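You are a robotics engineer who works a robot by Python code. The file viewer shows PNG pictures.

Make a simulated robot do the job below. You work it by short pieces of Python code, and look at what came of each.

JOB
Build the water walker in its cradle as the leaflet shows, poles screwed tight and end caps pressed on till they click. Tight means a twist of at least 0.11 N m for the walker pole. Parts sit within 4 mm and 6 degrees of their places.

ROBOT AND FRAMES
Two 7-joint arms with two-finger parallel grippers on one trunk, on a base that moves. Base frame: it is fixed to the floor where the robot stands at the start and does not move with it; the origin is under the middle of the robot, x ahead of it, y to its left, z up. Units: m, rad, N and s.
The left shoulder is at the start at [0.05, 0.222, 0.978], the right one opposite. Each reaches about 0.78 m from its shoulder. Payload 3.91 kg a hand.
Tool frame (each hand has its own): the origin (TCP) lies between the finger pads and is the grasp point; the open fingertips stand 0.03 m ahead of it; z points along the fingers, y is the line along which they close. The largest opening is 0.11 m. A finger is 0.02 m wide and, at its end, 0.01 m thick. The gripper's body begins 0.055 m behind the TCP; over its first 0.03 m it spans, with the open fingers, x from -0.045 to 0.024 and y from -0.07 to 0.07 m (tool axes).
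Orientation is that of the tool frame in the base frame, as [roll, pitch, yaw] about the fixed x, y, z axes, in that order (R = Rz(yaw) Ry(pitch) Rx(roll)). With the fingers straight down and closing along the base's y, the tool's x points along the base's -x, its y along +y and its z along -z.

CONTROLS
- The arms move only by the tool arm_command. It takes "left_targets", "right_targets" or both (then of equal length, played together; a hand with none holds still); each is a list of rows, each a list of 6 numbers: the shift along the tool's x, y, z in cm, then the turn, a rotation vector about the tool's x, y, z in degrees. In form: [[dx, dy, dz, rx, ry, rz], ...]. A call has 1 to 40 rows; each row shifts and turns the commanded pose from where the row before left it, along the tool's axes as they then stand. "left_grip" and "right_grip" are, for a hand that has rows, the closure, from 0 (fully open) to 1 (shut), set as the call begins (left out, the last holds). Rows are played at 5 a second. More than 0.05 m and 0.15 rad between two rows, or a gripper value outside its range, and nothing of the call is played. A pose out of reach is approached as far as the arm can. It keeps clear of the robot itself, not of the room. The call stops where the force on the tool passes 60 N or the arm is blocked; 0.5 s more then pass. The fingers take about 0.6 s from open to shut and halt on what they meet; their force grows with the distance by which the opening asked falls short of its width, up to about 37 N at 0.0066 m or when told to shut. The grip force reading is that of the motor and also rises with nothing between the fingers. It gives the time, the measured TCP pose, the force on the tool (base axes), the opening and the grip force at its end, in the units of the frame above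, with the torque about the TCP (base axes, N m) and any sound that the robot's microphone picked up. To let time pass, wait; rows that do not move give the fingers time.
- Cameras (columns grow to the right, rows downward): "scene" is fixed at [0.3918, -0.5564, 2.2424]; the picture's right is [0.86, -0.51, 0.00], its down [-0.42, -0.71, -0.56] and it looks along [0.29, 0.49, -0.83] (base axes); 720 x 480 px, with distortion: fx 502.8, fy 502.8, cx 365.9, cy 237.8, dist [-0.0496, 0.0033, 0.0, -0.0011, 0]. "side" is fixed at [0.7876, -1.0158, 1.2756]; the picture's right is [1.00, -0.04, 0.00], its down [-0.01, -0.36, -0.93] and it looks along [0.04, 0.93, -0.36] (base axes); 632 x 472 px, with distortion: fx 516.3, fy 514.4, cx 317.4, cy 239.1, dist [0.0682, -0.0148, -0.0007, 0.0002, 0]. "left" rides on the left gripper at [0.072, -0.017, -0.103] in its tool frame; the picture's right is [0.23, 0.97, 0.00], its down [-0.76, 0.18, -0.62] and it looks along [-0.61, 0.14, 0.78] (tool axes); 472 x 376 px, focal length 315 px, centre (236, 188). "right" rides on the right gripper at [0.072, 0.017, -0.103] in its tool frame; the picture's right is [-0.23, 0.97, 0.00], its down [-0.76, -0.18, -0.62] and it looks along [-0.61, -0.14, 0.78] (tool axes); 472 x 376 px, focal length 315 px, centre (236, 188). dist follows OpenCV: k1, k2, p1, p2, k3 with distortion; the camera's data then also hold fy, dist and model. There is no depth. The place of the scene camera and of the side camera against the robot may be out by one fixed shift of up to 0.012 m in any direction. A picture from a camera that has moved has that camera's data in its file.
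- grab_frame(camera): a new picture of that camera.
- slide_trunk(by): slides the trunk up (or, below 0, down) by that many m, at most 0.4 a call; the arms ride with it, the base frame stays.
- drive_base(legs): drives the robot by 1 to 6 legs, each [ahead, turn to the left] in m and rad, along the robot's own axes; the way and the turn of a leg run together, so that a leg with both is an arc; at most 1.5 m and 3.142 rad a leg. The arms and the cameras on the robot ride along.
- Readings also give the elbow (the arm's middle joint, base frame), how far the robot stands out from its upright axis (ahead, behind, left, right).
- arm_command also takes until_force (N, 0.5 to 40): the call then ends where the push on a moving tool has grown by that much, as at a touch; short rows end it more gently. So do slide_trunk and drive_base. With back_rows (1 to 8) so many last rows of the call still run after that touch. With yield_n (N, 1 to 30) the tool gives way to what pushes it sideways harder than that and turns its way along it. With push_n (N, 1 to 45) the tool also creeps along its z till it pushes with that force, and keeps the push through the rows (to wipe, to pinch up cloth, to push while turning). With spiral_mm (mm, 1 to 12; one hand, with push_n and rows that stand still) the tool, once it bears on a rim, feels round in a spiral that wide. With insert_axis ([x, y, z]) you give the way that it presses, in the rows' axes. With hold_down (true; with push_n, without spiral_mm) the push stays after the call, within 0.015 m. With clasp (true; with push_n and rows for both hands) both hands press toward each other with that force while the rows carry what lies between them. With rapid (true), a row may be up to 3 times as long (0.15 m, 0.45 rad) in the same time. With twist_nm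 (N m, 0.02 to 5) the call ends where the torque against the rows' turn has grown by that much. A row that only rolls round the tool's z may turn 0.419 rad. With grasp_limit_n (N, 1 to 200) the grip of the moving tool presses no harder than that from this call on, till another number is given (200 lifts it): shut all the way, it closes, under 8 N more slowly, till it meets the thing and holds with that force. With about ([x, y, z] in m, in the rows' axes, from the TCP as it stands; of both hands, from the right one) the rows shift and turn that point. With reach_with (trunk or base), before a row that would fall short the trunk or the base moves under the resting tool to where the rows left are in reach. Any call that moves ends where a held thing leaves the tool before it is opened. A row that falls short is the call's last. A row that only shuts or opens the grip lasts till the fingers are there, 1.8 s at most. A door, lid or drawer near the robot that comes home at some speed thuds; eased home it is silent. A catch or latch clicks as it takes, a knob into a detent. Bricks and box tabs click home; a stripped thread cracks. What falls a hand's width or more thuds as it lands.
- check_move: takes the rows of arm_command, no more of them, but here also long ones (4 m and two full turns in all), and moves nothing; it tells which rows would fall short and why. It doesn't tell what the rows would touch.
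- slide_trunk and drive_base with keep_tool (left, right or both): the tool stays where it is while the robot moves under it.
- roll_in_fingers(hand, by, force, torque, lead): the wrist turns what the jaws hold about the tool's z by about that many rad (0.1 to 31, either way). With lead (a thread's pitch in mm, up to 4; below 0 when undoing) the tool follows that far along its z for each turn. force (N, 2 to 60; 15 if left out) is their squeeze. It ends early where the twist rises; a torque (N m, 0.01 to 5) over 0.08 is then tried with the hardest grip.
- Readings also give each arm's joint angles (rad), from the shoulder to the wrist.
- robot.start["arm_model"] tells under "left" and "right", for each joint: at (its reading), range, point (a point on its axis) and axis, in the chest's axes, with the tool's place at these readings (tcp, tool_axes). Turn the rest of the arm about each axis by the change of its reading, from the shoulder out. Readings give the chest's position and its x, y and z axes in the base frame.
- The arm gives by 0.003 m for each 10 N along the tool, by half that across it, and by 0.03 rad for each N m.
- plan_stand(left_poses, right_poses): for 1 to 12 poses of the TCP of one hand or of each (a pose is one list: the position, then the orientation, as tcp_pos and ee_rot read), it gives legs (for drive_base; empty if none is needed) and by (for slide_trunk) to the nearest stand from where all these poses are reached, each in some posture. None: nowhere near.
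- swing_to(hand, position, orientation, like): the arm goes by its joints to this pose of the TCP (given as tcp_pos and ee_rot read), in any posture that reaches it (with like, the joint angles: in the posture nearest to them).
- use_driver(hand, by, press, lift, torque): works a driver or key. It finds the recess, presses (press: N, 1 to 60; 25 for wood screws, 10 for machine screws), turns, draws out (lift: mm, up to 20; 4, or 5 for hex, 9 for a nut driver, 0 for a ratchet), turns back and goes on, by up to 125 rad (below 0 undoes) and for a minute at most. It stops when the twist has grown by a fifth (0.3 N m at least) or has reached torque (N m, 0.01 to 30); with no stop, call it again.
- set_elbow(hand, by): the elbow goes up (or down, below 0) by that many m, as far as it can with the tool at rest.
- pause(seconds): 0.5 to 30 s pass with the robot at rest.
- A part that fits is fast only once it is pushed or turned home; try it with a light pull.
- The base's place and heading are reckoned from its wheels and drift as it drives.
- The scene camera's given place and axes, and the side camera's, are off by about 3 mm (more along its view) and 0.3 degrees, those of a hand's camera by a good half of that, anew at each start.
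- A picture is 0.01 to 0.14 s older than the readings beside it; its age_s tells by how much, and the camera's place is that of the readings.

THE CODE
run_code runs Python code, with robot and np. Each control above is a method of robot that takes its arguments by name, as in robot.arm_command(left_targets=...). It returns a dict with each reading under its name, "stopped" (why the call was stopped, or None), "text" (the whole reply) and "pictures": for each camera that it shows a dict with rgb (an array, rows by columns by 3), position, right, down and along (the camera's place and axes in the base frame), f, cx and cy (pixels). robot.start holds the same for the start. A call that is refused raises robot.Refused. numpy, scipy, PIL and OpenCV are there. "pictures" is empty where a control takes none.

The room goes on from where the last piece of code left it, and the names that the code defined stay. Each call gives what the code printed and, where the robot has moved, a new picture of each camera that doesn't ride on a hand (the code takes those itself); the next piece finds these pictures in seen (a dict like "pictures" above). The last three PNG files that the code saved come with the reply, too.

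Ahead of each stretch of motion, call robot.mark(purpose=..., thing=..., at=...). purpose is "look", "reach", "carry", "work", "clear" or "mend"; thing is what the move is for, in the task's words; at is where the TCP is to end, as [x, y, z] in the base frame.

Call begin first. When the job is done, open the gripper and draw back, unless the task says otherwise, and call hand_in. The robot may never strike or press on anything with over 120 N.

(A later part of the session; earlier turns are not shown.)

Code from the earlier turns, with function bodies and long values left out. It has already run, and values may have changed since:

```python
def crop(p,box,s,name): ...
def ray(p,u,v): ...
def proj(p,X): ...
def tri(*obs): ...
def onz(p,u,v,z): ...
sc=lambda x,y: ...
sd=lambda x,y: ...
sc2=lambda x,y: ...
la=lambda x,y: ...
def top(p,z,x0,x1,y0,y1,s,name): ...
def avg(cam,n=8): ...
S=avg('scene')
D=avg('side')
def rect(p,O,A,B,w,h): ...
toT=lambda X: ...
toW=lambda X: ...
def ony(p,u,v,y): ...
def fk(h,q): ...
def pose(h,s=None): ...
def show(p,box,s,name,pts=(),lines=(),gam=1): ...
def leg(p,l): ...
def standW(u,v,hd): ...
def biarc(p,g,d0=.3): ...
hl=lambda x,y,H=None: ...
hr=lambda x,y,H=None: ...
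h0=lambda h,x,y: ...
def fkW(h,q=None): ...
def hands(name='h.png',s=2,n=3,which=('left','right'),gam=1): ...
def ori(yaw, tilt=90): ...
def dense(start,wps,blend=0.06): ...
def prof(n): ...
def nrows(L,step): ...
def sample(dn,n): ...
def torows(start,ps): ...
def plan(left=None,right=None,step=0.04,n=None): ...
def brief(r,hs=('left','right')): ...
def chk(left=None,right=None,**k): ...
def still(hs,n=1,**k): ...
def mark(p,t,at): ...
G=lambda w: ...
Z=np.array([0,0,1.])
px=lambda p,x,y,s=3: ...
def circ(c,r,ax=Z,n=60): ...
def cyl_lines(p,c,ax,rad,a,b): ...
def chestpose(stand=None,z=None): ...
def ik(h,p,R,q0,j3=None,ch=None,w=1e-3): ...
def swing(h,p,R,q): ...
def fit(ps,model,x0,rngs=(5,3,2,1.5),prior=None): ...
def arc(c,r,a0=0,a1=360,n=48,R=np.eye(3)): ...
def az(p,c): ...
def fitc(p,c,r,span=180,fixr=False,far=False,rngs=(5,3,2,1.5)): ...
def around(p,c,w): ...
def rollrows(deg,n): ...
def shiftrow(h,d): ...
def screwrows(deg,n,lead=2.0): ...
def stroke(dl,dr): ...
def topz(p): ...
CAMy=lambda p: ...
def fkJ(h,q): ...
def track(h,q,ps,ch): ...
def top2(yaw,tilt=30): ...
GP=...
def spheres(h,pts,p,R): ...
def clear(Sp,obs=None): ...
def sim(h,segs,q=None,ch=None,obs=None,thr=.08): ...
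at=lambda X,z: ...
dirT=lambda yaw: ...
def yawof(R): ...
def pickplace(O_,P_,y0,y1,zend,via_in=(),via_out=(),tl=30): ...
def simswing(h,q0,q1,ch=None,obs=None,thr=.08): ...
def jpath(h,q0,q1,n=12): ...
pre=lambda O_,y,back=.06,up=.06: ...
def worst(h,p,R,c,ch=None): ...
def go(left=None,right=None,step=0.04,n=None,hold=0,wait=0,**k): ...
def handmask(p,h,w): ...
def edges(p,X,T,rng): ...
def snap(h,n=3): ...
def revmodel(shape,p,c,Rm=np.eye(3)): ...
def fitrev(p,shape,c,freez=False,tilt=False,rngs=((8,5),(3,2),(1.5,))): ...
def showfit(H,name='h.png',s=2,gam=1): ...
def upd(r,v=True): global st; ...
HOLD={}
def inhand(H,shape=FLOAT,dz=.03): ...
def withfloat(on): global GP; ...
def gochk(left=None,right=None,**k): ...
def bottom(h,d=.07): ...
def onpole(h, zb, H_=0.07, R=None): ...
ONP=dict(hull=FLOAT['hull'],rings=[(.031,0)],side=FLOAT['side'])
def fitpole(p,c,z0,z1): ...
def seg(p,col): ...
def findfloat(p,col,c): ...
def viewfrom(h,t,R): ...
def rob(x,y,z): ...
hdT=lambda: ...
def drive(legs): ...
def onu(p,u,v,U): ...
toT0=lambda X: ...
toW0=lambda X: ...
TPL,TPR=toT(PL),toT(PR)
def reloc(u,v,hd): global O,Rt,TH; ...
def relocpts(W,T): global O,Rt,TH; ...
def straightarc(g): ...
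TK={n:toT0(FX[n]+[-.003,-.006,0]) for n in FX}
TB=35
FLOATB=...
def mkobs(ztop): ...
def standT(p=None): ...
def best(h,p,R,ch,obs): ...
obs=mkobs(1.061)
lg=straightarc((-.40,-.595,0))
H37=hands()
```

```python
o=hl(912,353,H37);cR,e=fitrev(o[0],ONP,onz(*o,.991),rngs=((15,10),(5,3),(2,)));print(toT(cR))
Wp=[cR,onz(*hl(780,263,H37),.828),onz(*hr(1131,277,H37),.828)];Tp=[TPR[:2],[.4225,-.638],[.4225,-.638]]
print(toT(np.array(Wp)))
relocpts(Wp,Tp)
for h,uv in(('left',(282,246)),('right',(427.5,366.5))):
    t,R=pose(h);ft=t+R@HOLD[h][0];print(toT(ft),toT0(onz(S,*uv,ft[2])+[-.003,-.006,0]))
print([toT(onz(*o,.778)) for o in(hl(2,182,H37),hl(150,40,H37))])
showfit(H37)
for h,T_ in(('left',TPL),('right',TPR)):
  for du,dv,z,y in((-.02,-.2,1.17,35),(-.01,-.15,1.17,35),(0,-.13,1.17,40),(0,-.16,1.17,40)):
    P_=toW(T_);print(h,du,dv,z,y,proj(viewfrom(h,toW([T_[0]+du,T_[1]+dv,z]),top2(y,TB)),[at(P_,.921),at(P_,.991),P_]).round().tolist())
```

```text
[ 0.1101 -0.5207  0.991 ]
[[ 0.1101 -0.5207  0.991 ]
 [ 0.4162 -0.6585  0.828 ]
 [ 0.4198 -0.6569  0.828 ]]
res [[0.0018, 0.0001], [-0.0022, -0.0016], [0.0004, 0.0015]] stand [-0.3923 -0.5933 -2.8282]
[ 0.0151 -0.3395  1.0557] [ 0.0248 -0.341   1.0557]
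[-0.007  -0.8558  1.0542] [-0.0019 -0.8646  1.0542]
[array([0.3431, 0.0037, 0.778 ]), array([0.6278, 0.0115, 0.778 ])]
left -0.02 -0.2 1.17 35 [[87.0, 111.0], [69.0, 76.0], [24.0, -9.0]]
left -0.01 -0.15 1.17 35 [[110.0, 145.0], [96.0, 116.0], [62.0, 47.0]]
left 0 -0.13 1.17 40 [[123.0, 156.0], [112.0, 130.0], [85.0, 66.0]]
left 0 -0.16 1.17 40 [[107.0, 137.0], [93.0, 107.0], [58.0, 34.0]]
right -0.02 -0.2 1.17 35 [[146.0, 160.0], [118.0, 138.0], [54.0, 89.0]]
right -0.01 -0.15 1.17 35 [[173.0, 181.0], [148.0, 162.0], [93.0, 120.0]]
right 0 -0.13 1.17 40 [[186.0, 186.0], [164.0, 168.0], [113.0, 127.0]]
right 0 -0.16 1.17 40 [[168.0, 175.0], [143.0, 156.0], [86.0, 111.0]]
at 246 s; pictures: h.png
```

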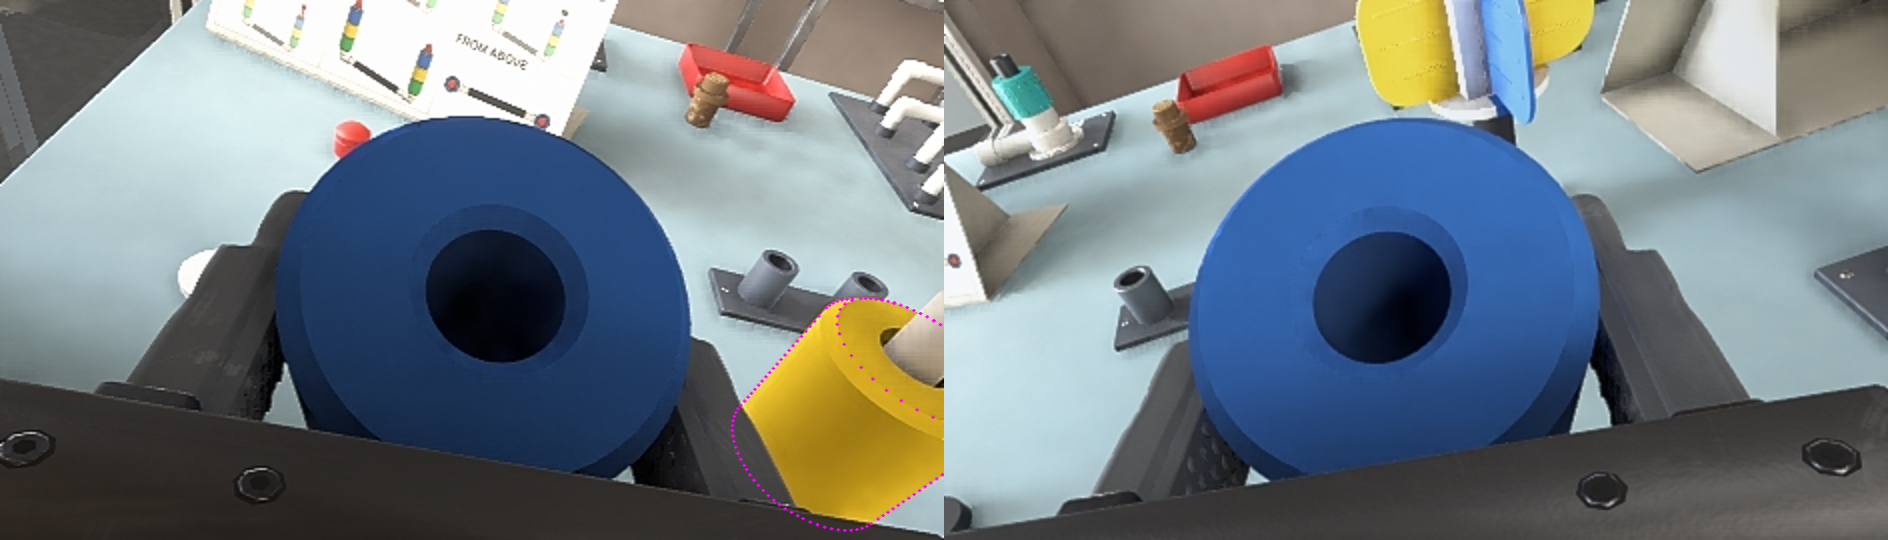

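```python
PP={'left':toW(TPL),'right':toW(TPR)};OBS=mkobs(.991)
wL=[(toW([TPL[0],TPL[1]-.16,1.165]),top2(40,TB))];wR=[(toW([TPR[0]-.01,TPR[1]-.17,1.16]),top2(42,TB))]
for h,w in(('left',wL),('right',wR)):sim(h,[('v',w),('o',[(at(PP[h],1.165),),(at(PP[h],1.034),)])])
mark('carry','blue floats',at(PP['left'],1.034))
r=gochk(wL,wR);H38=hands()
```

```text
l v n 11 err 0.000 dq 0.08 q [ 0.76  0.86 -0.37  2.12  0.26 -1.97 -2.14] elb [-0.17 -0.16  1.1 ] {}
l o n 10 err 0.000 dq 0.07 q [ 0.05  1.01  0.11  1.85  0.29 -1.26 -2.2 ] elb [-0.29 -0.12  1.07] {'PL.hand': 0.024, 'GL.hand': 0.03}
r v n 13 err 0.000 dq 0.08 q [ 0.99  0.59 -0.71  2.04  1.   -1.29 -2.84] elb [-0.14 -0.98  1.1 ] {}
r o n 10 err 0.000 dq 0.05 q [ 0.9   0.17 -1.09  1.72  0.48 -1.08 -2.63] elb [-0.12 -0.86  1.05] {'PR.hand': 0.024, 'GR.hand': 0.03}
t 249.0 stopped: None chest z 1.2273
  >> left joints allow a turn about the tool's z of: [1.222, -4.189]
  >> right joints allow a turn about the tool's z of: [4.189, -0.349]
  left [0.5248 0.2335 1.1642] T [ 0.1031 -0.2266  1.1642] z [ 0.3489  0.7403 -0.5747] F [-1.2, 0.1, 0.2]  M [0.0, 0.02, -0.02] w 0.0683 17.9 
    q [0.763, 0.867, -0.368, 2.122, 0.265, -1.972, -2.126] elbT [-0.1703 -0.1557  1.0971]
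  right [ 0.7109 -0.1775  1.1605] T [ 0.0999 -0.6778  1.1605] z [ 0.3219  0.7544 -0.5721] F [0.3, -0.1, 0.8]  M [-0.02, -0.01, 0.03] w 0.0682 17.3 
    q [1.002, 0.597, -0.716, 2.033, 1.007, -1.285, -2.836] elbT [-0.1384 -0.9832  1.1013]
at 249 s; pictures: scene, side, h.png
```

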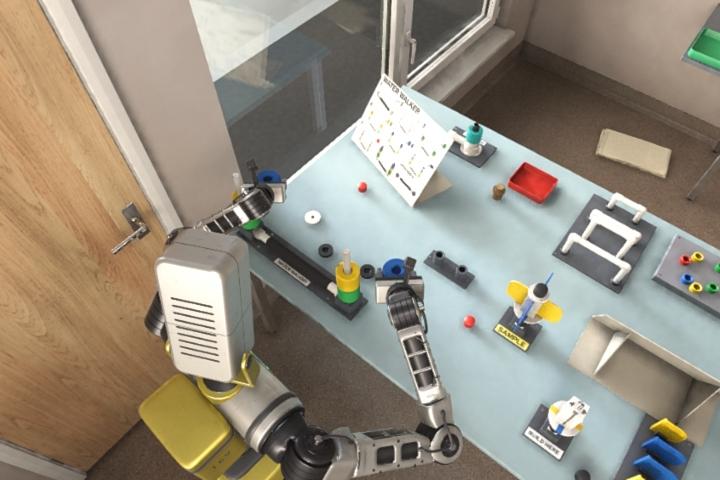

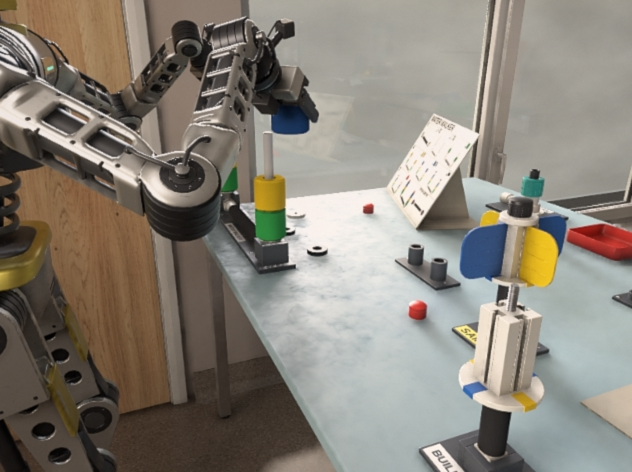

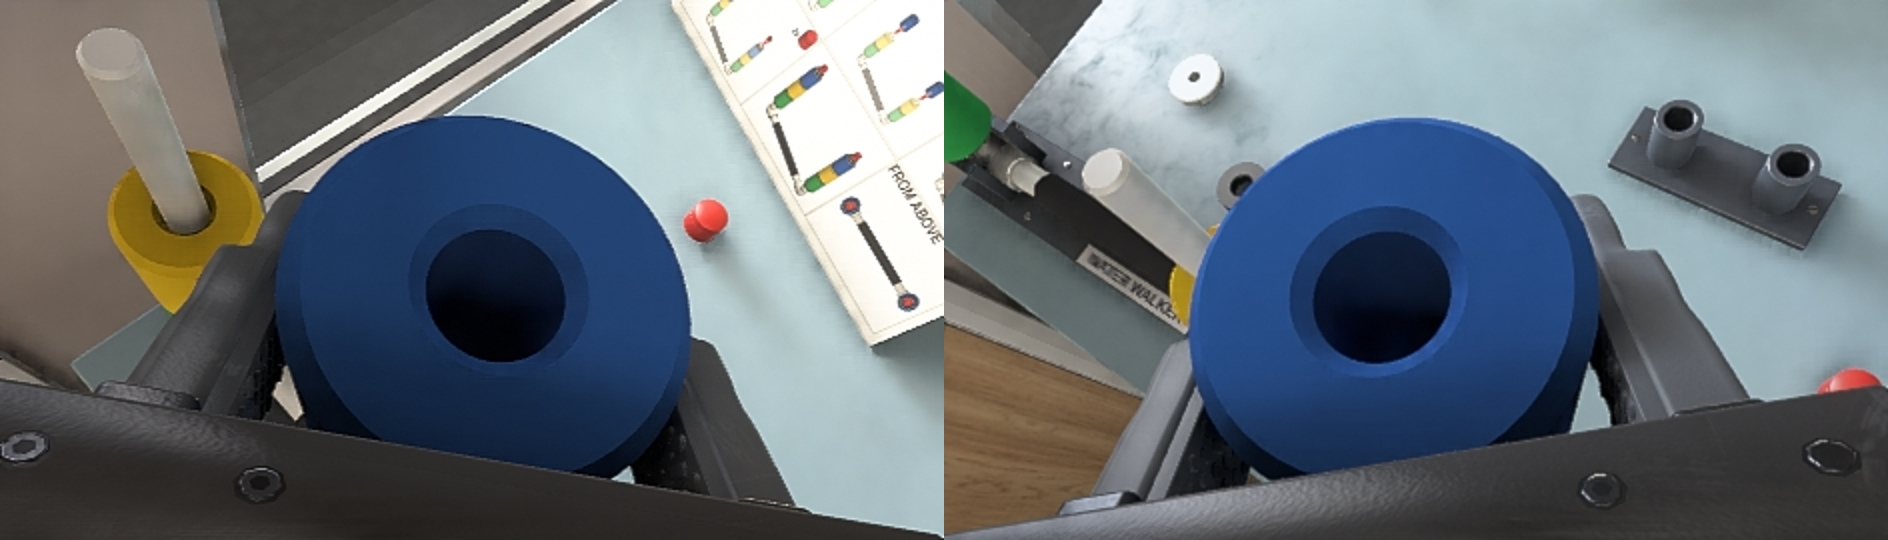

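```python
POLE=dict(hull=[(.0086,0),(.0105,-.002),(.0105,-.05)],zmin=-.01,rings=[(.0086,0)],side=(.0105,-.004,-.06))
for h,o in(('left',hl(108,49,H38)),('right',hr(1102,170,H38))):
    c,e=fitrev(o[0],POLE,onz(*o,1.089),rngs=((3,2),(1.5,)));print(h,c-PP[h],e);PP[h]=c
c,e=fitrev(H38['left'],ONP,at(PP['left'],.9905));print(c-PP['left'])
print(np.linalg.norm(PP['left']-PP['right']),np.linalg.norm(TPL-TPR))
relocpts([PP['left'],PP['right']],[TPL,TPR]);OBS=mkobs(.991)
inhand(H38,FLOATB,.027)
```

```text
left [0.0003 0.0031 0.    ] 0.23864885509399558
right [-0.002   0.0025 -0.    ] 0.200633546356069
[ 0.0009 -0.0026 -0.0985]
0.4392623116420919 0.4397166019153701
res [[0.0001, -0.0002], [-0.0001, 0.0002]] stand [-0.391  -0.5988 -2.5277]
left top-tcp [-0.0002  0.0001  0.0277] axis [-0.0059  0.0097  0.9999] 0.01
right top-tcp [-0.0001  0.0003  0.0281] axis [ 0.0039 -0.0054  1.    ] 0.01
at 249 s; pictures: h.png
```

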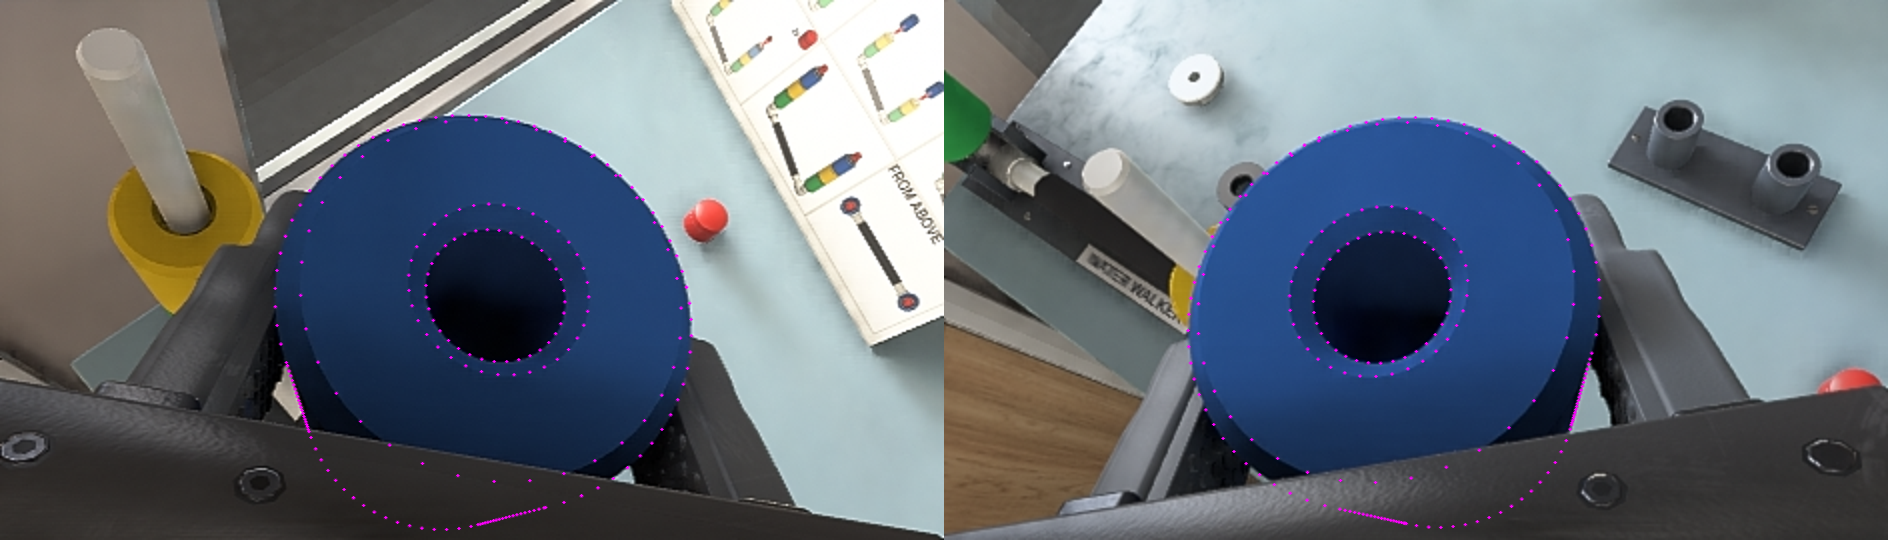

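```python
for h in PP:PP[h]=PP[h]+[0,-.0005,0]
w={h:[onpole(h,1.121)+(.015,),onpole(h,1.099)] for h in PP}
r=gochk(**w,step=.03);print([bottom(h)-PP[h] for h in PP])
D2=avg('side',3);show(D2,(190,70,310,170),8,'b.png');
```

```text
t 252.0 stopped: None chest z 1.227
  >> left joints allow a turn about the tool's z of: [0.873, -6.283]
  >> right joints allow a turn about the tool's z of: [2.094, -2.967]
  left [0.4565 0.3798 1.1439] T [ 0.1008 -0.0681  1.1439] z [ 0.3473  0.7457 -0.5687] F [-0.2, -0.3, -0.6]  M [-0.01, 0.02, 0.01] w 0.0683 17.7 
    q [0.297, 1.136, 0.115, 1.885, 0.48, -1.482, -2.304] elbT [-0.2631 -0.1096  1.1149]
  right [ 0.6473 -0.0163  1.1418] T [ 0.1104 -0.5076  1.1418] z [ 0.3213  0.7532 -0.574 ] F [0.2, -0.4, -0.7]  M [0.04, 0.03, 0.0] w 0.0682 17.5 
    q [1.117, 0.119, -0.991, 1.759, 0.651, -1.293, -2.615] elbT [-0.0797 -0.8529  1.1048]
[array([-0.0015, -0.0003,  0.0125]), array([0.0012, 0.0014, 0.011 ])]
at 252 s; pictures: scene, side, b.png
```

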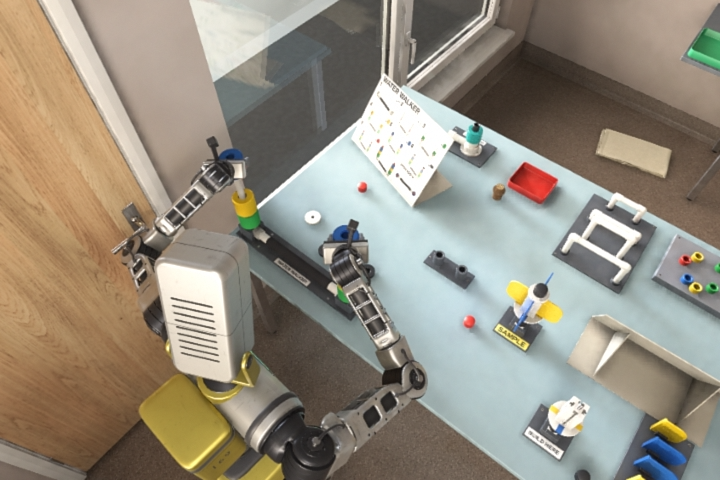

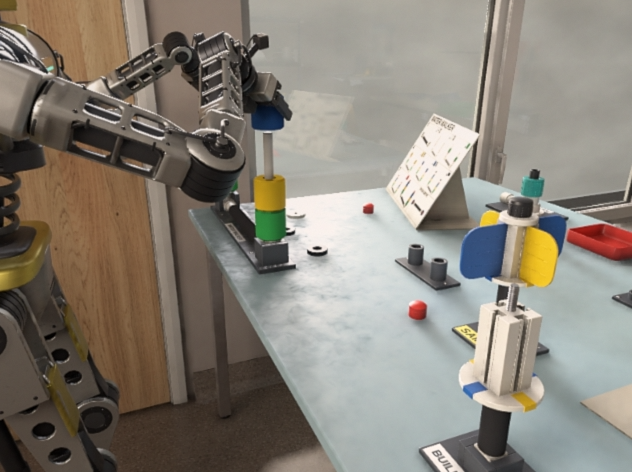

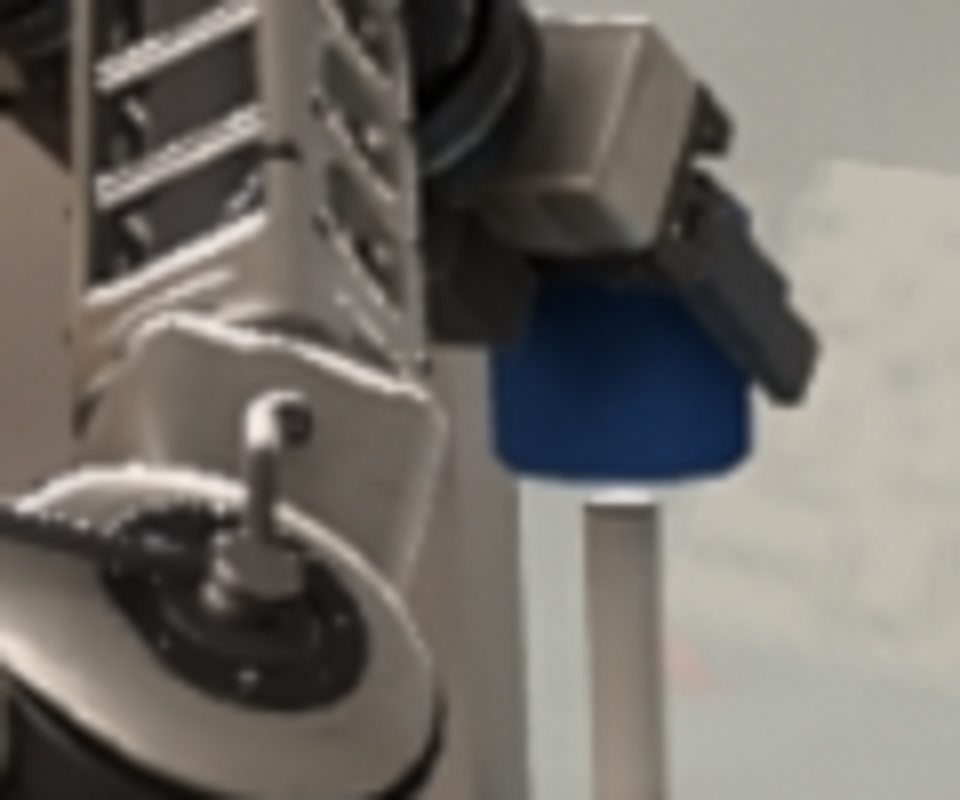

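```python
def damp(h,zb,k=.7,H_=.07):
    t,R=pose(h);g,R2=onpole(h,zb,H_);return np.r_[t[:2]+k*(g-t)[:2],g[2]],R2
w={h:[damp(h,1.095)+(.003,),damp(h,1.055)] for h in PP}
r=go(**w,step=.006,until_force=10);print([bottom(h)-PP[h] for h in PP])
```

```text
t 254.9 stopped: None chest z 1.227
  >> left joints allow a turn about the tool's z of: [1.047, -6.283]
  >> right joints allow a turn about the tool's z of: [2.269, -2.618]
  left [0.4577 0.3805 1.0971] T [ 0.1022 -0.068   1.0971] z [ 0.3458  0.7462 -0.5689] F [-1.4, 0.5, 0.4]  M [-0.01, 0.0, 0.01] w 0.0683 17.9 
    q [0.162, 1.089, 0.131, 1.883, 0.403, -1.384, -2.253] elbT [-0.2771 -0.112   1.0949]
  right [ 0.6442 -0.0186  1.0957] T [ 0.1067 -0.5084  1.0957] z [ 0.3268  0.7516 -0.5729] F [1.5, -0.1, 0.2]  M [-0.03, -0.01, 0.04] w 0.0682 17.5 
    q [1.033, 0.154, -1.056, 1.773, 0.574, -1.21, -2.601] elbT [-0.0906 -0.8635  1.0845]
[array([-0.0003,  0.0004, -0.0342]), array([-0.0015, -0.0009, -0.0351])]
at 255 s; pictures: scene, side
```

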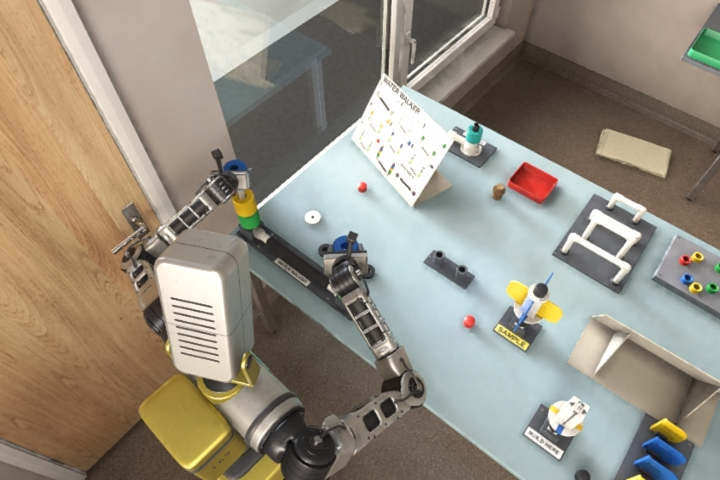

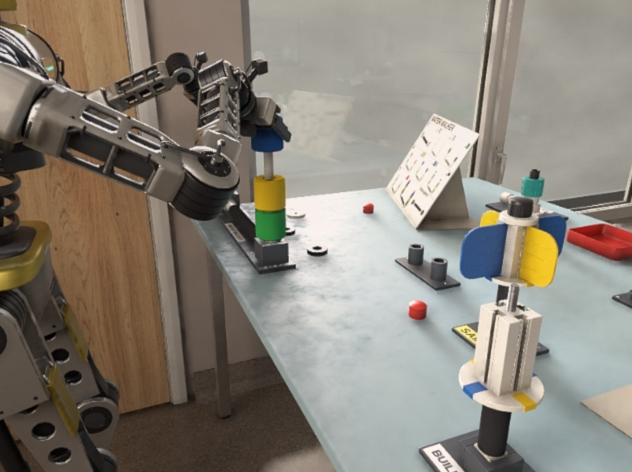

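```python
w={h:[damp(h,.9925,.5)] for h in PP}
r=gochk(**w,step=.015)
obs=mkobs(1.061);NS=(-.175,-.603,0);chN=chestpose(NS);PLw,PRw=toW(TPL),toW(TPR)
def tip(X,z,R,d=.028):return at(X,z)-d*R[:,2]
def back(p,R):
    c,C=chestpose();return c+C@chN[1].T@(p-chN[0]),C@chN[1].T@R
K1,K2,C1,C2=[toW(TK[k]) for k in('k1','k2','cap1','cap2')]
def swivel(h,q,dz,ch):
    a,B,pts,_=fkJ(h,q);z0=pts[3,2];q=np.array(q)
    for i in range(300):
        _,_,pts,J=fkJ(h,q);n=np.linalg.svd(J)[2][-1];d=fkJ(h,q+1e-3*n)[2][3,2]-pts[3,2]
        if (pts[3,2]-z0)*np.sign(dz)>=abs(dz):break
        q=track(h,q+.02*n*np.sign(d*dz),[(ch[0]+ch[1]@a,ch[1]@B)],ch)[0][0]
    print('   swivel',q.round(2));return q
for dz in(0,.12,.2):
    print('---',dz)
    Rk=top2(75,60);t,R=pose('right')
    q=sim('right',[('up',[(t+.13*Z-.04*dirT(42),),back(tip(K2,1.14,Rk),Rk)])],obs=obs,thr=.05)
    if dz:q=swivel('right',q,dz,chestpose())
    Rc=top2(5,55)
    q=sim('right',[('k',[(tip(K2,.786,Rk),)]),('kp',[(tip(K2,1.125,Rk),),(tip(PRw,1.125,Rk),Rk,.02),(tip(PRw,1.07,Rk),)]),
      ('c',[(tip(PRw,1.13,Rk),None,.02),(tip((PRw+C2)/2,1.1,Rc),Rc),(tip(C2,.86,Rc),),(tip(C2,.79,Rc),)]),('cp',[(tip(C2,.9,Rc),),(tip((PRw+C2)/2,1.14,Rc),),(tip(PRw,1.13,top2(50,55)),top2(50,55),.02),(tip(PRw,1.085,top2(50,55)),)])],q,chN,obs,.05)
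    Rk=top2(5,70);t,R=pose('left');Rp=top2(40,70)
    q=sim('left',[('up',[(t+.09*Z-.07*dirT(40),),back(tip(K1,1.05,Rk),Rk)])],obs=obs,thr=.05)
    if dz:q=swivel('left',q,dz,chestpose())
    Rc=top2(15,45);Rq=top2(55,45)
    q=sim('left',[('k',[(tip(K1,.786,Rk),)]),('kp',[(tip(K1,1.125,Rk),),(tip(PLw,1.125,Rp),Rp,.02),(tip(PLw,1.07,Rp),)]),
      ('c',[(tip(PLw,1.13,Rp),None,.02),(tip((PLw+C1)/2,1.1,Rc),Rc),(tip(C1,.86,Rc),),(tip(C1,.79,Rc),)]),('cp',[(tip(C1,.9,Rc),),(tip((PLw+C1)/2,1.14,Rc),),(tip(PLw,1.13,Rq),Rq,.02),(tip(PLw,1.085,Rq),)])],q,chN,obs,.05)
```

```text
t 257.0 stopped: None chest z 1.2274
  >> left joints allow a turn about the tool's z of: [1.222, -6.283]
  >> right joints allow a turn about the tool's z of: [1.745, -2.443]
  left [0.4583 0.38   1.0339] T [ 0.1026 -0.0687  1.0339] z [ 0.3478  0.746  -0.5679] F [-0.1, 0.4, -0.9]  M [0.0, -0.02, -0.02] w 0.0683 18.0 
    q [0.047, 1.007, 0.113, 1.841, 0.284, -1.25, -2.203] elbT [-0.2952 -0.1264  1.0714]
  right [ 0.6446 -0.0187  1.0339] T [ 0.1069 -0.5087  1.0339] z [ 0.327   0.7499 -0.5751] F [-0.5, 0.1, -1.2]  M [-0.03, -0.01, 0.01] w 0.0682 17.7 
    q [0.916, 0.178, -1.114, 1.733, 0.475, -1.08, -2.609] elbT [-0.1104 -0.8713  1.0529]
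--- 0
r up n 12 err 0.000 dq 0.07 q [ 1.44  0.1  -1.09  1.65  1.38 -1.53 -2.97] elb [-0.06 -0.85  1.2 ] {'PR.hand': 0.027, 'GR.hand': 0.012}
r k n 12 err 0.000 dq 0.05 q [ 1.2   0.07 -1.97  1.34  1.18 -0.57 -2.97] elb [ 0.15 -0.83  1.11] {'PR.hand': 0.03, 'GR.arm': 0.038, 'GR.hand': 0.006}
r kp n 16 err 0.000 dq 0.07 q [ 1.83  0.28 -1.65  2.22  1.42 -1.   -2.41] elb [ 0.16 -0.89  1.3 ] {'PR.hand': 0.03, 'GR.arm': 0.038, 'GR.hand': 0.006}
r c n 24 err 0.000 dq 0.06 q [ 1.33  0.86 -2.2   1.8   0.27 -0.73 -1.44] elb [ 0.07 -1.04  1.17] {'PR.hand': 0.027, 'GR.hand': 0.019, 'rotor.hand': 0.0}
r cp n 22 err 0.000 dq 0.06 q [ 2.    0.16 -1.7   2.31  1.21 -1.1  -1.68] elb [ 0.15 -0.85  1.35] {'PR.hand': 0.037, 'GR.hand': 0.028, 'rotor.hand': 0.0}
l up n 15 err 0.000 dq 0.05 q [ 0.56  0.98 -0.25  2.32  1.1  -1.97 -2.27] elb [-0.21 -0.14  1.09] {'PL.hand': 0.027, 'GL.hand': 0.013}
l k n 10 err 0.000 dq 0.06 q [ 0.02  0.85 -0.49  1.96  0.5  -1.24 -2.39] elb [-0.1  -0.16  1.02] {}
l kp n 21 err 0.000 dq 0.20 q [ 0.87  2.17 -1.01  2.13  1.61 -1.09 -2.32] elb [-0.24 -0.13  1.33] {'PL.hand': 0.032, 'GL.arm': 0.049, 'GL.hand': 0.018}
l c n 21 err 0.000 dq 0.10 q [ 0.87  0.42 -0.91  0.57  0.48 -0.49 -2.49] elb [ 0.1  -0.27  1.06] {'PL.arm': 0.04, 'PL.hand': 0.032, 'GL.arm': 0.03, 'GL.hand': 0.02}
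l cp n 22 err 0.000 dq 0.09 q [ 0.91  2.22 -1.12  2.46  0.89 -1.1  -1.52] elb [-0.25 -0.13  1.34] {'PL.arm': 0.043, 'PL.hand': 0.037, 'GL.arm': 0.031, 'GL.hand': 0.027}
--- 0.12
r up n 12 err 0.000 dq 0.07 q [ 1.44  0.1  -1.09  1.65  1.38 -1.53 -2.97] elb [-0.06 -0.85  1.2 ] {'PR.hand': 0.027, 'GR.hand': 0.012}
   swivel [ 1.89  0.2  -1.6   1.65  1.8  -1.06 -2.98]
r k n 12 err 0.000 dq 0.04 q [ 1.26  0.04 -2.06  1.34  1.22 -0.51 -2.92] elb [ 0.16 -0.82  1.13] {'PR.hand': 0.03, 'GR.arm': 0.038, 'GR.hand': 0.006}
r kp n 16 err 0.000 dq 0.07 q [ 1.93  0.27 -1.74  2.22  1.46 -0.89 -2.39] elb [ 0.15 -0.88  1.33] {'PR.hand': 0.03, 'GR.arm': 0.038, 'GR.hand': 0.006}
r c n 24 err 0.000 dq 0.07 q [ 1.4   0.82 -2.31  1.8   0.24 -0.71 -1.33] elb [ 0.08 -1.03  1.18] {'PR.hand': 0.027, 'GR.hand': 0.019, 'rotor.hand': 0.0}
r cp n 22 err 0.000 dq 0.07 q [ 2.12  0.14 -1.78  2.31  1.24 -0.98 -1.63] elb [ 0.13 -0.85  1.38] {'PR.hand': 0.037, 'GR.hand': 0.028, 'rotor.hand': 0.0}
l up n 15 err 0.000 dq 0.05 q [ 0.56  0.98 -0.25  2.32  1.1  -1.97 -2.27] elb [-0.21 -0.14  1.09] {'PL.hand': 0.027, 'GL.hand': 0.013}
   swivel [ 1.31  1.34 -1.18  2.32  1.32 -1.54 -2.11]
l k n 10 err 0.000 dq 0.05 q [ 0.8   1.13 -1.53  1.96  0.61 -0.97 -1.9 ] elb [-0.02 -0.12  1.13] {}
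l kp n 21 err 0.000 dq 0.06 q [ 1.43  2.05 -1.31  2.13  1.45 -1.41 -2.33] elb [-0.24 -0.11  1.25] {'PL.hand': 0.032, 'GL.hand': 0.018}
l c n 21 err 0.000 dq 0.10 q [ 1.02  0.47 -1.48  0.57  0.73 -0.41 -2.21] elb [ 0.11 -0.26  1.09] {'PL.arm': 0.048, 'PL.hand': 0.032, 'GL.arm': 0.048, 'GL.hand': 0.02}
l cp n 22 err 0.000 dq 0.09 q [ 1.46  2.13 -1.44  2.46  0.86 -1.36 -1.75] elb [-0.26 -0.12  1.25] {'PL.hand': 0.037, 'GL.hand': 0.027}
--- 0.2
r up n 12 err 0.000 dq 0.07 q [ 1.44  0.1  -1.09  1.65  1.38 -1.53 -2.97] elb [-0.06 -0.85  1.2 ] {'PR.hand': 0.027, 'GR.hand': 0.012}
   swivel [ 1.96  0.2  -1.68  1.65  1.88 -0.99 -3.  ]
r k n 12 err 0.000 dq 0.04 q [ 1.33  0.   -2.16  1.34  1.27 -0.43 -2.87] elb [ 0.16 -0.81  1.14] {'PR.hand': 0.03, 'GR.arm': 0.038, 'GR.hand': 0.006}
r kp n 16 err 0.000 dq 0.07 q [ 2.05  0.24 -1.83  2.22  1.5  -0.77 -2.38] elb [ 0.14 -0.88  1.36] {'PR.hand': 0.03, 'GR.arm': 0.038, 'GR.hand': 0.006}
r c n 24 err 0.000 dq 0.07 q [ 1.48  0.76 -2.43  1.8   0.21 -0.69 -1.21] elb [ 0.1  -1.02  1.19] {'PR.hand': 0.027, 'GR.hand': 0.019, 'rotor.hand': 0.0}
r cp n 22 err 0.000 dq 0.08 q [ 2.27  0.1  -1.87  2.31  1.26 -0.83 -1.56] elb [ 0.11 -0.84  1.42] {'PR.hand': 0.037, 'GR.hand': 0.028, 'rotor.hand': 0.0}
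l up n 15 err 0.000 dq 0.05 q [ 0.56  0.98 -0.25  2.32  1.1  -1.97 -2.27] elb [-0.21 -0.14  1.09] {'PL.hand': 0.027, 'GL.hand': 0.013}
   swivel [ 2.43  1.27 -2.4   2.32  1.43 -1.25 -2.05]
l k n 10 err 0.000 dq 0.06 q [ 1.55  0.96 -2.47  1.96  0.57 -0.73 -1.44] elb [ 0.06 -0.14  1.21] {}
l kp n 21 err 0.000 dq 0.07 q [ 2.38  2.06 -1.91  2.13  1.21 -1.84 -2.44] elb [-0.21 -0.11  1.13] {'PL.hand': 0.032, 'GL.hand': 0.018}
l c n 21 err 0.000 dq 0.10 q [ 1.23  0.41 -2.29  0.57  1.06 -0.24 -1.8 ] elb [ 0.13 -0.28  1.12] {'PL.hand': 0.032, 'GL.hand': 0.02}
l cp n 22 err 0.000 dq 0.09 q [ 2.45  2.24 -2.05  2.46  0.68 -1.77 -2.16] elb [-0.23 -0.14  1.09] {'PL.hand': 0.037, 'GL.hand': 0.027}
at 257 s; pictures: scene, side
```

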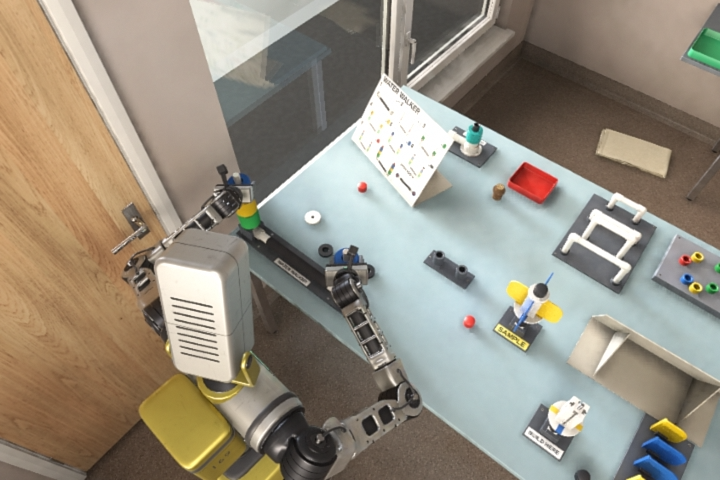

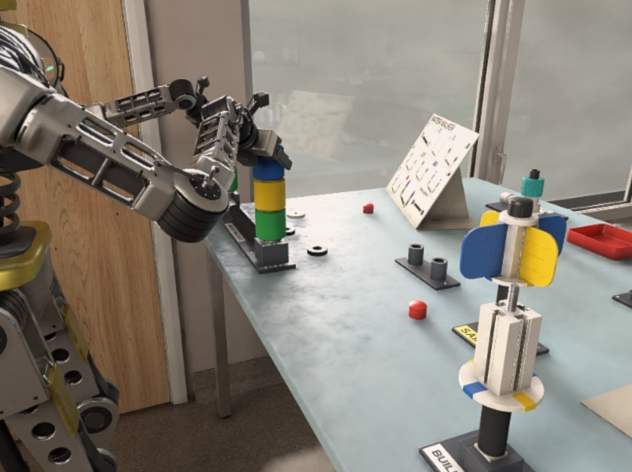

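```python
def spheres(h,pts,p,R):
    s=[np.r_[pts[1]+(pts[3]-pts[1])*a,.06] for a in np.linspace(0,1,8)]+[np.r_[pts[3]+(pts[5]-pts[3])*a,.052 if a<.4 else .043] for a in np.linspace(0,1,8)]
    g=GP.copy();g[-3,1]=.02 if h=='right' else -.02;g[-1,3]=.045
    return np.vstack([s,np.c_[p+g[:,:3]@R.T,g[:,3]]])
def best2(h,p,R,ch,obs):
    out=(-1,None)
    for j3 in(-2.4,-2.1,-1.8,-1.5):
        q,e=ik(h,p,R,[1.1,.3,j3,1.2,1.,-1.2,-2],j3,ch)
        if e<2e-3 and q[3]>.45 and q[1]>-.3:
            c=min(clear(spheres(h,ch[0]+fkJ(h,q)[2]@ch[1].T,p,R),obs).values())
            if c>out[0]:out=(round(float(c),3),j3,round(float(q[6]),1))
    return out
for h,ys in(('right',(10,30,50)),('left',(-40,-10,15))):
    for tl in(75,82,90):print(h,tl,[(y,best2(h,tip(K2,.786,top2(y,tl)),top2(y,tl),chN,obs)) for y in ys])
ch2=chestpose((-.175,-.59,6))
for tl in(82,90):print('hd6',tl,[(y,best2('right',tip(K2,.786,top2(y,tl)),top2(y,tl),ch2,obs)) for y in(10,30,50)])
```

```text
right 75 [(10, (-0.009, -2.1, -1.7)), (30, (0.0, -1.8, -2.1)), (50, (-0.003, -1.5, -2.7))]
right 82 [(10, (0.012, -2.1, -1.8)), (30, (0.017, -2.1, -2.2)), (50, (0.01, -1.5, -2.8))]
right 90 [(10, (0.027, -1.8, -2.1)), (30, (0.027, -1.8, -2.4)), (50, (0.026, -1.8, -2.8))]
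left 75 [(-40, (-0.003, -1.5, -2.7)), (-10, (0.004, -2.4, -1.5)), (15, (-0.004, -1.5, -1.6))]
left 82 [(-40, (0.003, -2.4, -2.4)), (-10, (0.024, -1.5, -2.1)), (15, (0.022, -1.5, -1.7))]
left 90 [(-40, (0.013, -1.5, -2.8)), (-10, (0.04, -1.5, -2.2)), (15, (0.051, -2.4, -1.6))]
hd6 82 [(10, (0.017, -2.1, -1.7)), (30, (0.022, -2.1, -2.1)), (50, (0.01, -1.5, -2.7))]
hd6 90 [(10, (0.038, -2.1, -1.9)), (30, (0.038, -2.1, -2.3)), (50, (0.026, -2.4, -2.7))]
at 257 s; pictures: none, as the robot has not moved
```

```python
NS=(-.172,-.601,1.5);chN=chestpose(NS)
for dz in(0,.1):
    Rk=top2(25,90);t,R=pose('right');Rp=top2(30,90)
    wR=[(t+.11*Z-.04*dirT(42),),back(tip(K2,1.125,Rk),Rk)]
    q=sim('right',[('up',wR)],obs=obs,thr=.05)
    if dz:q=swivel('right',q,dz,chestpose())
    Rc=top2(-20,50)
    q=sim('right',[('k',[(tip(K2,.786,Rk),)]),('kp',[(tip(K2,1.12,Rk),None,.03),(tip(PRw,1.12,Rp),Rp,.02),(tip(PRw,1.07,Rp),)]),
      ('c',[(tip(PRw,1.125,Rp),None,.02),(tip((PRw+C2)/2,1.1,Rc),Rc),(tip(C2,.86,Rc)-.05*dirT(-20),),(tip(C2,.79,Rc),)]),('cp',[(tip(C2,.86,Rc),),(tip((PRw+C2)/2,1.14,Rc),),(tip(PRw,1.13,top2(50,50)),top2(50,50),.02),(tip(PRw,1.085,top2(50,50)),)])],q,chN,obs,.05)
    Rk=top2(15,90);t,R=pose('left');Rp=top2(55,90)
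    wL=[(t+.09*Z-.07*dirT(40),),back(tip(K1,1.02,Rk),Rk)]
    q=sim('left',[('up',wL)],obs=obs,thr=.05)
    if dz:q=swivel('left',q,dz,chestpose())
    Rc=top2(15,40);Rq=top2(55,40)
    q=sim('left',[('k',[(tip(K1,.786,Rk),)]),('kp',[(tip(K1,1.12,Rk),),(tip(PLw,1.12,Rp),Rp,.02),(tip(PLw,1.07,Rp),)]),
      ('c',[(tip(PLw,1.125,Rp),None,.02),(tip((PLw+C1)/2,1.1,Rc),Rc),(tip(C1,.86,Rc),),(tip(C1,.79,Rc),)]),('cp',[(tip(C1,.9,Rc),),(tip((PLw+C1)/2,1.14,Rc),),(tip(PLw,1.13,Rq),Rq,.02),(tip(PLw,1.085,Rq),)])],q,chN,obs,.05)
chk(wL,wR)
```

```text
r up n 14 err 0.000 dq 0.07 q [ 1.56 -0.21 -1.13  1.19  1.39 -1.97 -2.19] elb [-0.06 -0.75  1.23] {'PR.hand': 0.027, 'GR.hand': 0.012}
r k n 12 err 0.000 dq 0.05 q [ 1.   -0.22 -1.55  0.92  1.03 -1.36 -2.37] elb [ 0.12 -0.73  1.07] {'GR.arm': 0.027, 'GR.hand': 0.048}
r kp n 16 err 0.000 dq 0.08 q [ 1.44 -0.08 -1.26  1.82  1.51 -1.91 -1.77] elb [ 0.18 -0.77  1.19] {'PR.hand': 0.037, 'GR.arm': 0.027, 'GR.hand': 0.018}
r c n 23 err 0.000 dq 0.07 q [ 1.24  0.75 -2.14  1.82  0.26 -1.15 -1.02] elb [ 0.1  -1.01  1.14] {'PR.hand': 0.018, 'GR.hand': 0.02, 'rotor.hand': 0.024}
r cp n 24 err 0.000 dq 0.06 q [ 1.69  0.21 -1.54  2.41  1.   -1.39 -1.71] elb [ 0.18 -0.86  1.26] {'PR.hand': 0.037, 'GR.hand': 0.027, 'rotor.hand': 0.024}
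l up n 16 err 0.000 dq 0.06 q [ 0.89  0.98 -0.69  2.02  1.35 -1.97 -2.08] elb [-0.18 -0.14  1.13] {'PL.hand': 0.027, 'GL.hand': 0.013}
l k n 9 err 0.000 dq 0.04 q [ 0.51  0.88 -0.91  1.72  0.94 -1.42 -2.24] elb [-0.02 -0.15  1.06] {'PL.arm': 0.048, 'GL.arm': 0.042}
l kp n 21 err 0.000 dq 0.10 q [ 1.32  1.8  -1.17  1.82  1.67 -1.71 -2.17] elb [-0.18 -0.09  1.25] {'PL.arm': 0.049, 'PL.hand': 0.029, 'GL.arm': 0.042, 'GL.hand': 0.018}
l c n 24 err 0.000 dq 0.10 q [ 0.97  0.45 -1.4   0.61  0.41 -0.38 -1.98] elb [ 0.1  -0.26  1.07] {'PL.arm': 0.042, 'PL.hand': 0.022, 'GL.arm': 0.038, 'GL.hand': 0.02}
l cp n 22 err 0.009 dq 0.09 q [ 1.26  2.1  -1.36  2.48  0.74 -1.28 -1.61] elb [-0.26 -0.11  1.27] {'PL.arm': 0.045, 'PL.hand': 0.037, 'GL.arm': 0.044, 'GL.hand': 0.027}
r up n 14 err 0.000 dq 0.07 q [ 1.56 -0.21 -1.13  1.19  1.39 -1.97 -2.19] elb [-0.06 -0.75  1.23] {'PR.hand': 0.027, 'GR.hand': 0.012}
   swivel [ 1.95 -0.14 -1.67  1.19  1.98 -1.58 -2.24]
r k n 12 err 0.000 dq 0.05 q [ 1.3  -0.29 -2.1   0.92  1.63 -1.06 -2.29] elb [ 0.15 -0.71  1.14] {'GR.arm': 0.032, 'GR.hand': 0.048}
r kp n 16 err 0.000 dq 0.08 q [ 1.97 -0.03 -1.68  1.82  1.93 -1.37 -1.85] elb [ 0.16 -0.79  1.34] {'PR.hand': 0.037, 'GR.arm': 0.032, 'GR.hand': 0.018}
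r c n 23 err 0.000 dq 0.07 q [ 1.49  0.56 -2.53  1.82  0.34 -1.07 -0.71] elb [ 0.14 -0.96  1.19] {'PR.hand': 0.018, 'GR.hand': 0.02, 'rotor.hand': 0.024}
r cp n 24 err 0.000 dq 0.07 q [ 2.06  0.18 -1.77  2.41  1.06 -1.07 -1.5 ] elb [ 0.15 -0.85  1.36] {'PR.hand': 0.037, 'GR.hand': 0.027, 'rotor.hand': 0.024}
l up n 16 err 0.000 dq 0.06 q [ 0.89  0.98 -0.69  2.02  1.35 -1.97 -2.08] elb [-0.18 -0.14  1.13] {'PL.hand': 0.027, 'GL.hand': 0.013}
   swivel [ 1.59  1.15 -1.55  2.02  1.59 -1.6  -2.04]
l k n 9 err 0.000 dq 0.04 q [ 1.15  0.97 -1.79  1.72  1.22 -1.07 -2.04] elb [ 0.03 -0.14  1.15] {'PL.arm': 0.047, 'GL.arm': 0.045}
l kp n 21 err 0.000 dq 0.06 q [ 1.76  1.78 -1.52  1.82  1.59 -1.81 -2.17] elb [-0.18 -0.08  1.22] {'PL.arm': 0.048, 'PL.hand': 0.029, 'GL.arm': 0.046, 'GL.hand': 0.018}
l c n 24 err 0.000 dq 0.10 q [ 1.07  0.45 -1.77  0.61  0.49 -0.34 -1.73] elb [ 0.11 -0.26  1.09] {'PL.hand': 0.022, 'GL.hand': 0.02}
l cp n 22 err 0.009 dq 0.09 q [ 1.51  2.08 -1.53  2.48  0.73 -1.37 -1.71] elb [-0.26 -0.11  1.24] {'PL.hand': 0.037, 'GL.hand': 0.027}
16 every row is in reach
at 257 s; pictures: scene, side
```

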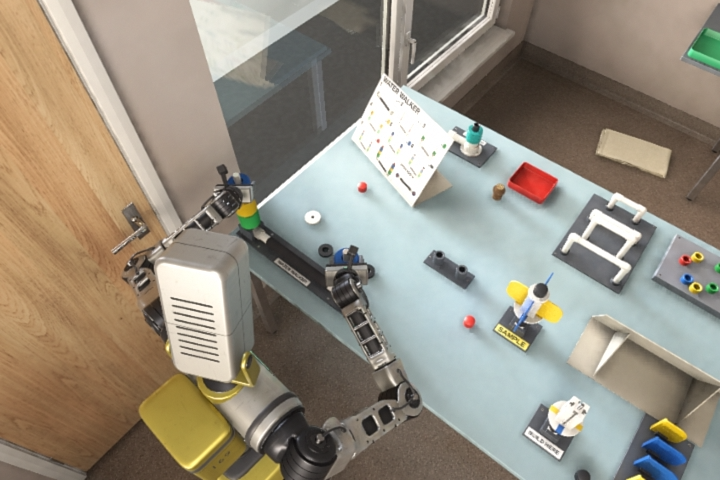

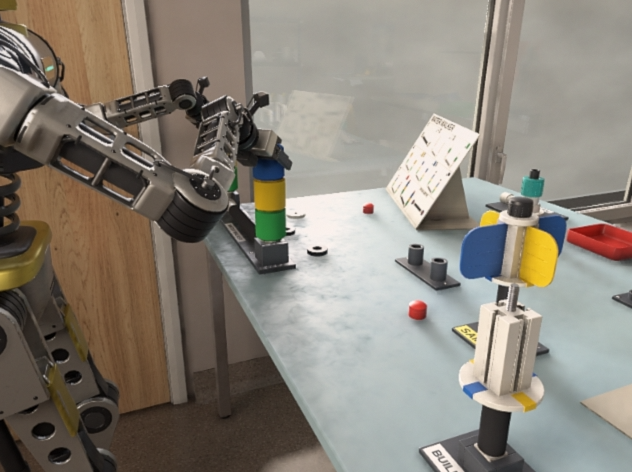

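```python
t,R=pose('right');Rk=top2(25,90);wR=[(t+.11*Z-.04*dirT(42),),back(tip(K2,1.128,Rk),Rk)]
t,R=pose('left');Rk=top2(15,90);wL=[(t+.05*Z-.09*dirT(40),None,.03),back(tip(K1,.89,Rk),Rk)]
qL=sim('left',[('up',wL)],obs=obs);qR=sim('right',[('up',wR)],obs=obs)
s0=standT()
for h,q in(('left',qL),('right',qR)):
    cl=[]
    for s in np.linspace(0,1,12):
        c,C=chestpose(s0+(np.array(NS)-s0)*s);a,B,pts,_=fkJ(h,q);cl.append(clear(spheres(h,c+pts@C.T,c+C@a,C@B),obs))
    mn={k:round(float(min(c[k] for c in cl)),3) for k in cl[0]};print(h,{k:v for k,v in mn.items() if v<.08});assert min(mn.values())>.03
mark('clear','blue floats',wL[-1][0])
r=gochk(wL,wR,wait=2,left_grip=G(.095),right_grip=G(.095))
H39=hands()
```

```text
l up n 16 err 0.000 dq 0.07 q [ 0.37  0.71 -0.38  1.93  0.85 -1.93 -2.35] elb [-0.22 -0.19  1.02] {'PL.hand': 0.028, 'GL.hand': 0.013}
r up n 14 err 0.000 dq 0.07 q [ 1.57 -0.21 -1.13  1.18  1.4  -1.97 -2.19] elb [-0.06 -0.75  1.24] {'PR.hand': 0.027, 'GR.hand': 0.012}
left {'GR.hand': 0.067}
right {'PR.hand': 0.045, 'GR.hand': 0.064}
t 261.4 stopped: None chest z 1.2278
  >> left joints allow a turn about the tool's z of: [0.873, -5.411]
  >> right joints allow a turn about the tool's z of: [5.061, -0.698]
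  left [0.4849 0.0985 0.9181] T [ 0.0102 -0.3359  0.9181] z [-0.0055 -0.0022 -1.    ] F [0.2, 0.5, 0.2]  M [0.01, 0.0, -0.01] w 0.0952 0.0 
    q [0.463, 0.848, -0.559, 1.936, 0.979, -1.81, -2.244] elbT [-0.2176 -0.1654  1.0533]
  right [ 0.5695 -0.0448  1.157 ] T [ 0.0278 -0.5014  1.157 ] z [-0.0047 -0.0048 -1.    ] F [-0.6, -1.1, 0.4]  M [0.0, 0.05, -0.03] w 0.0957 0.1 
    q [1.653, -0.185, -1.244, 1.166, 1.529, -1.892, -2.194] elbT [-0.0587 -0.7598  1.2585]
at 261 s; pictures: scene, side, h.png
```

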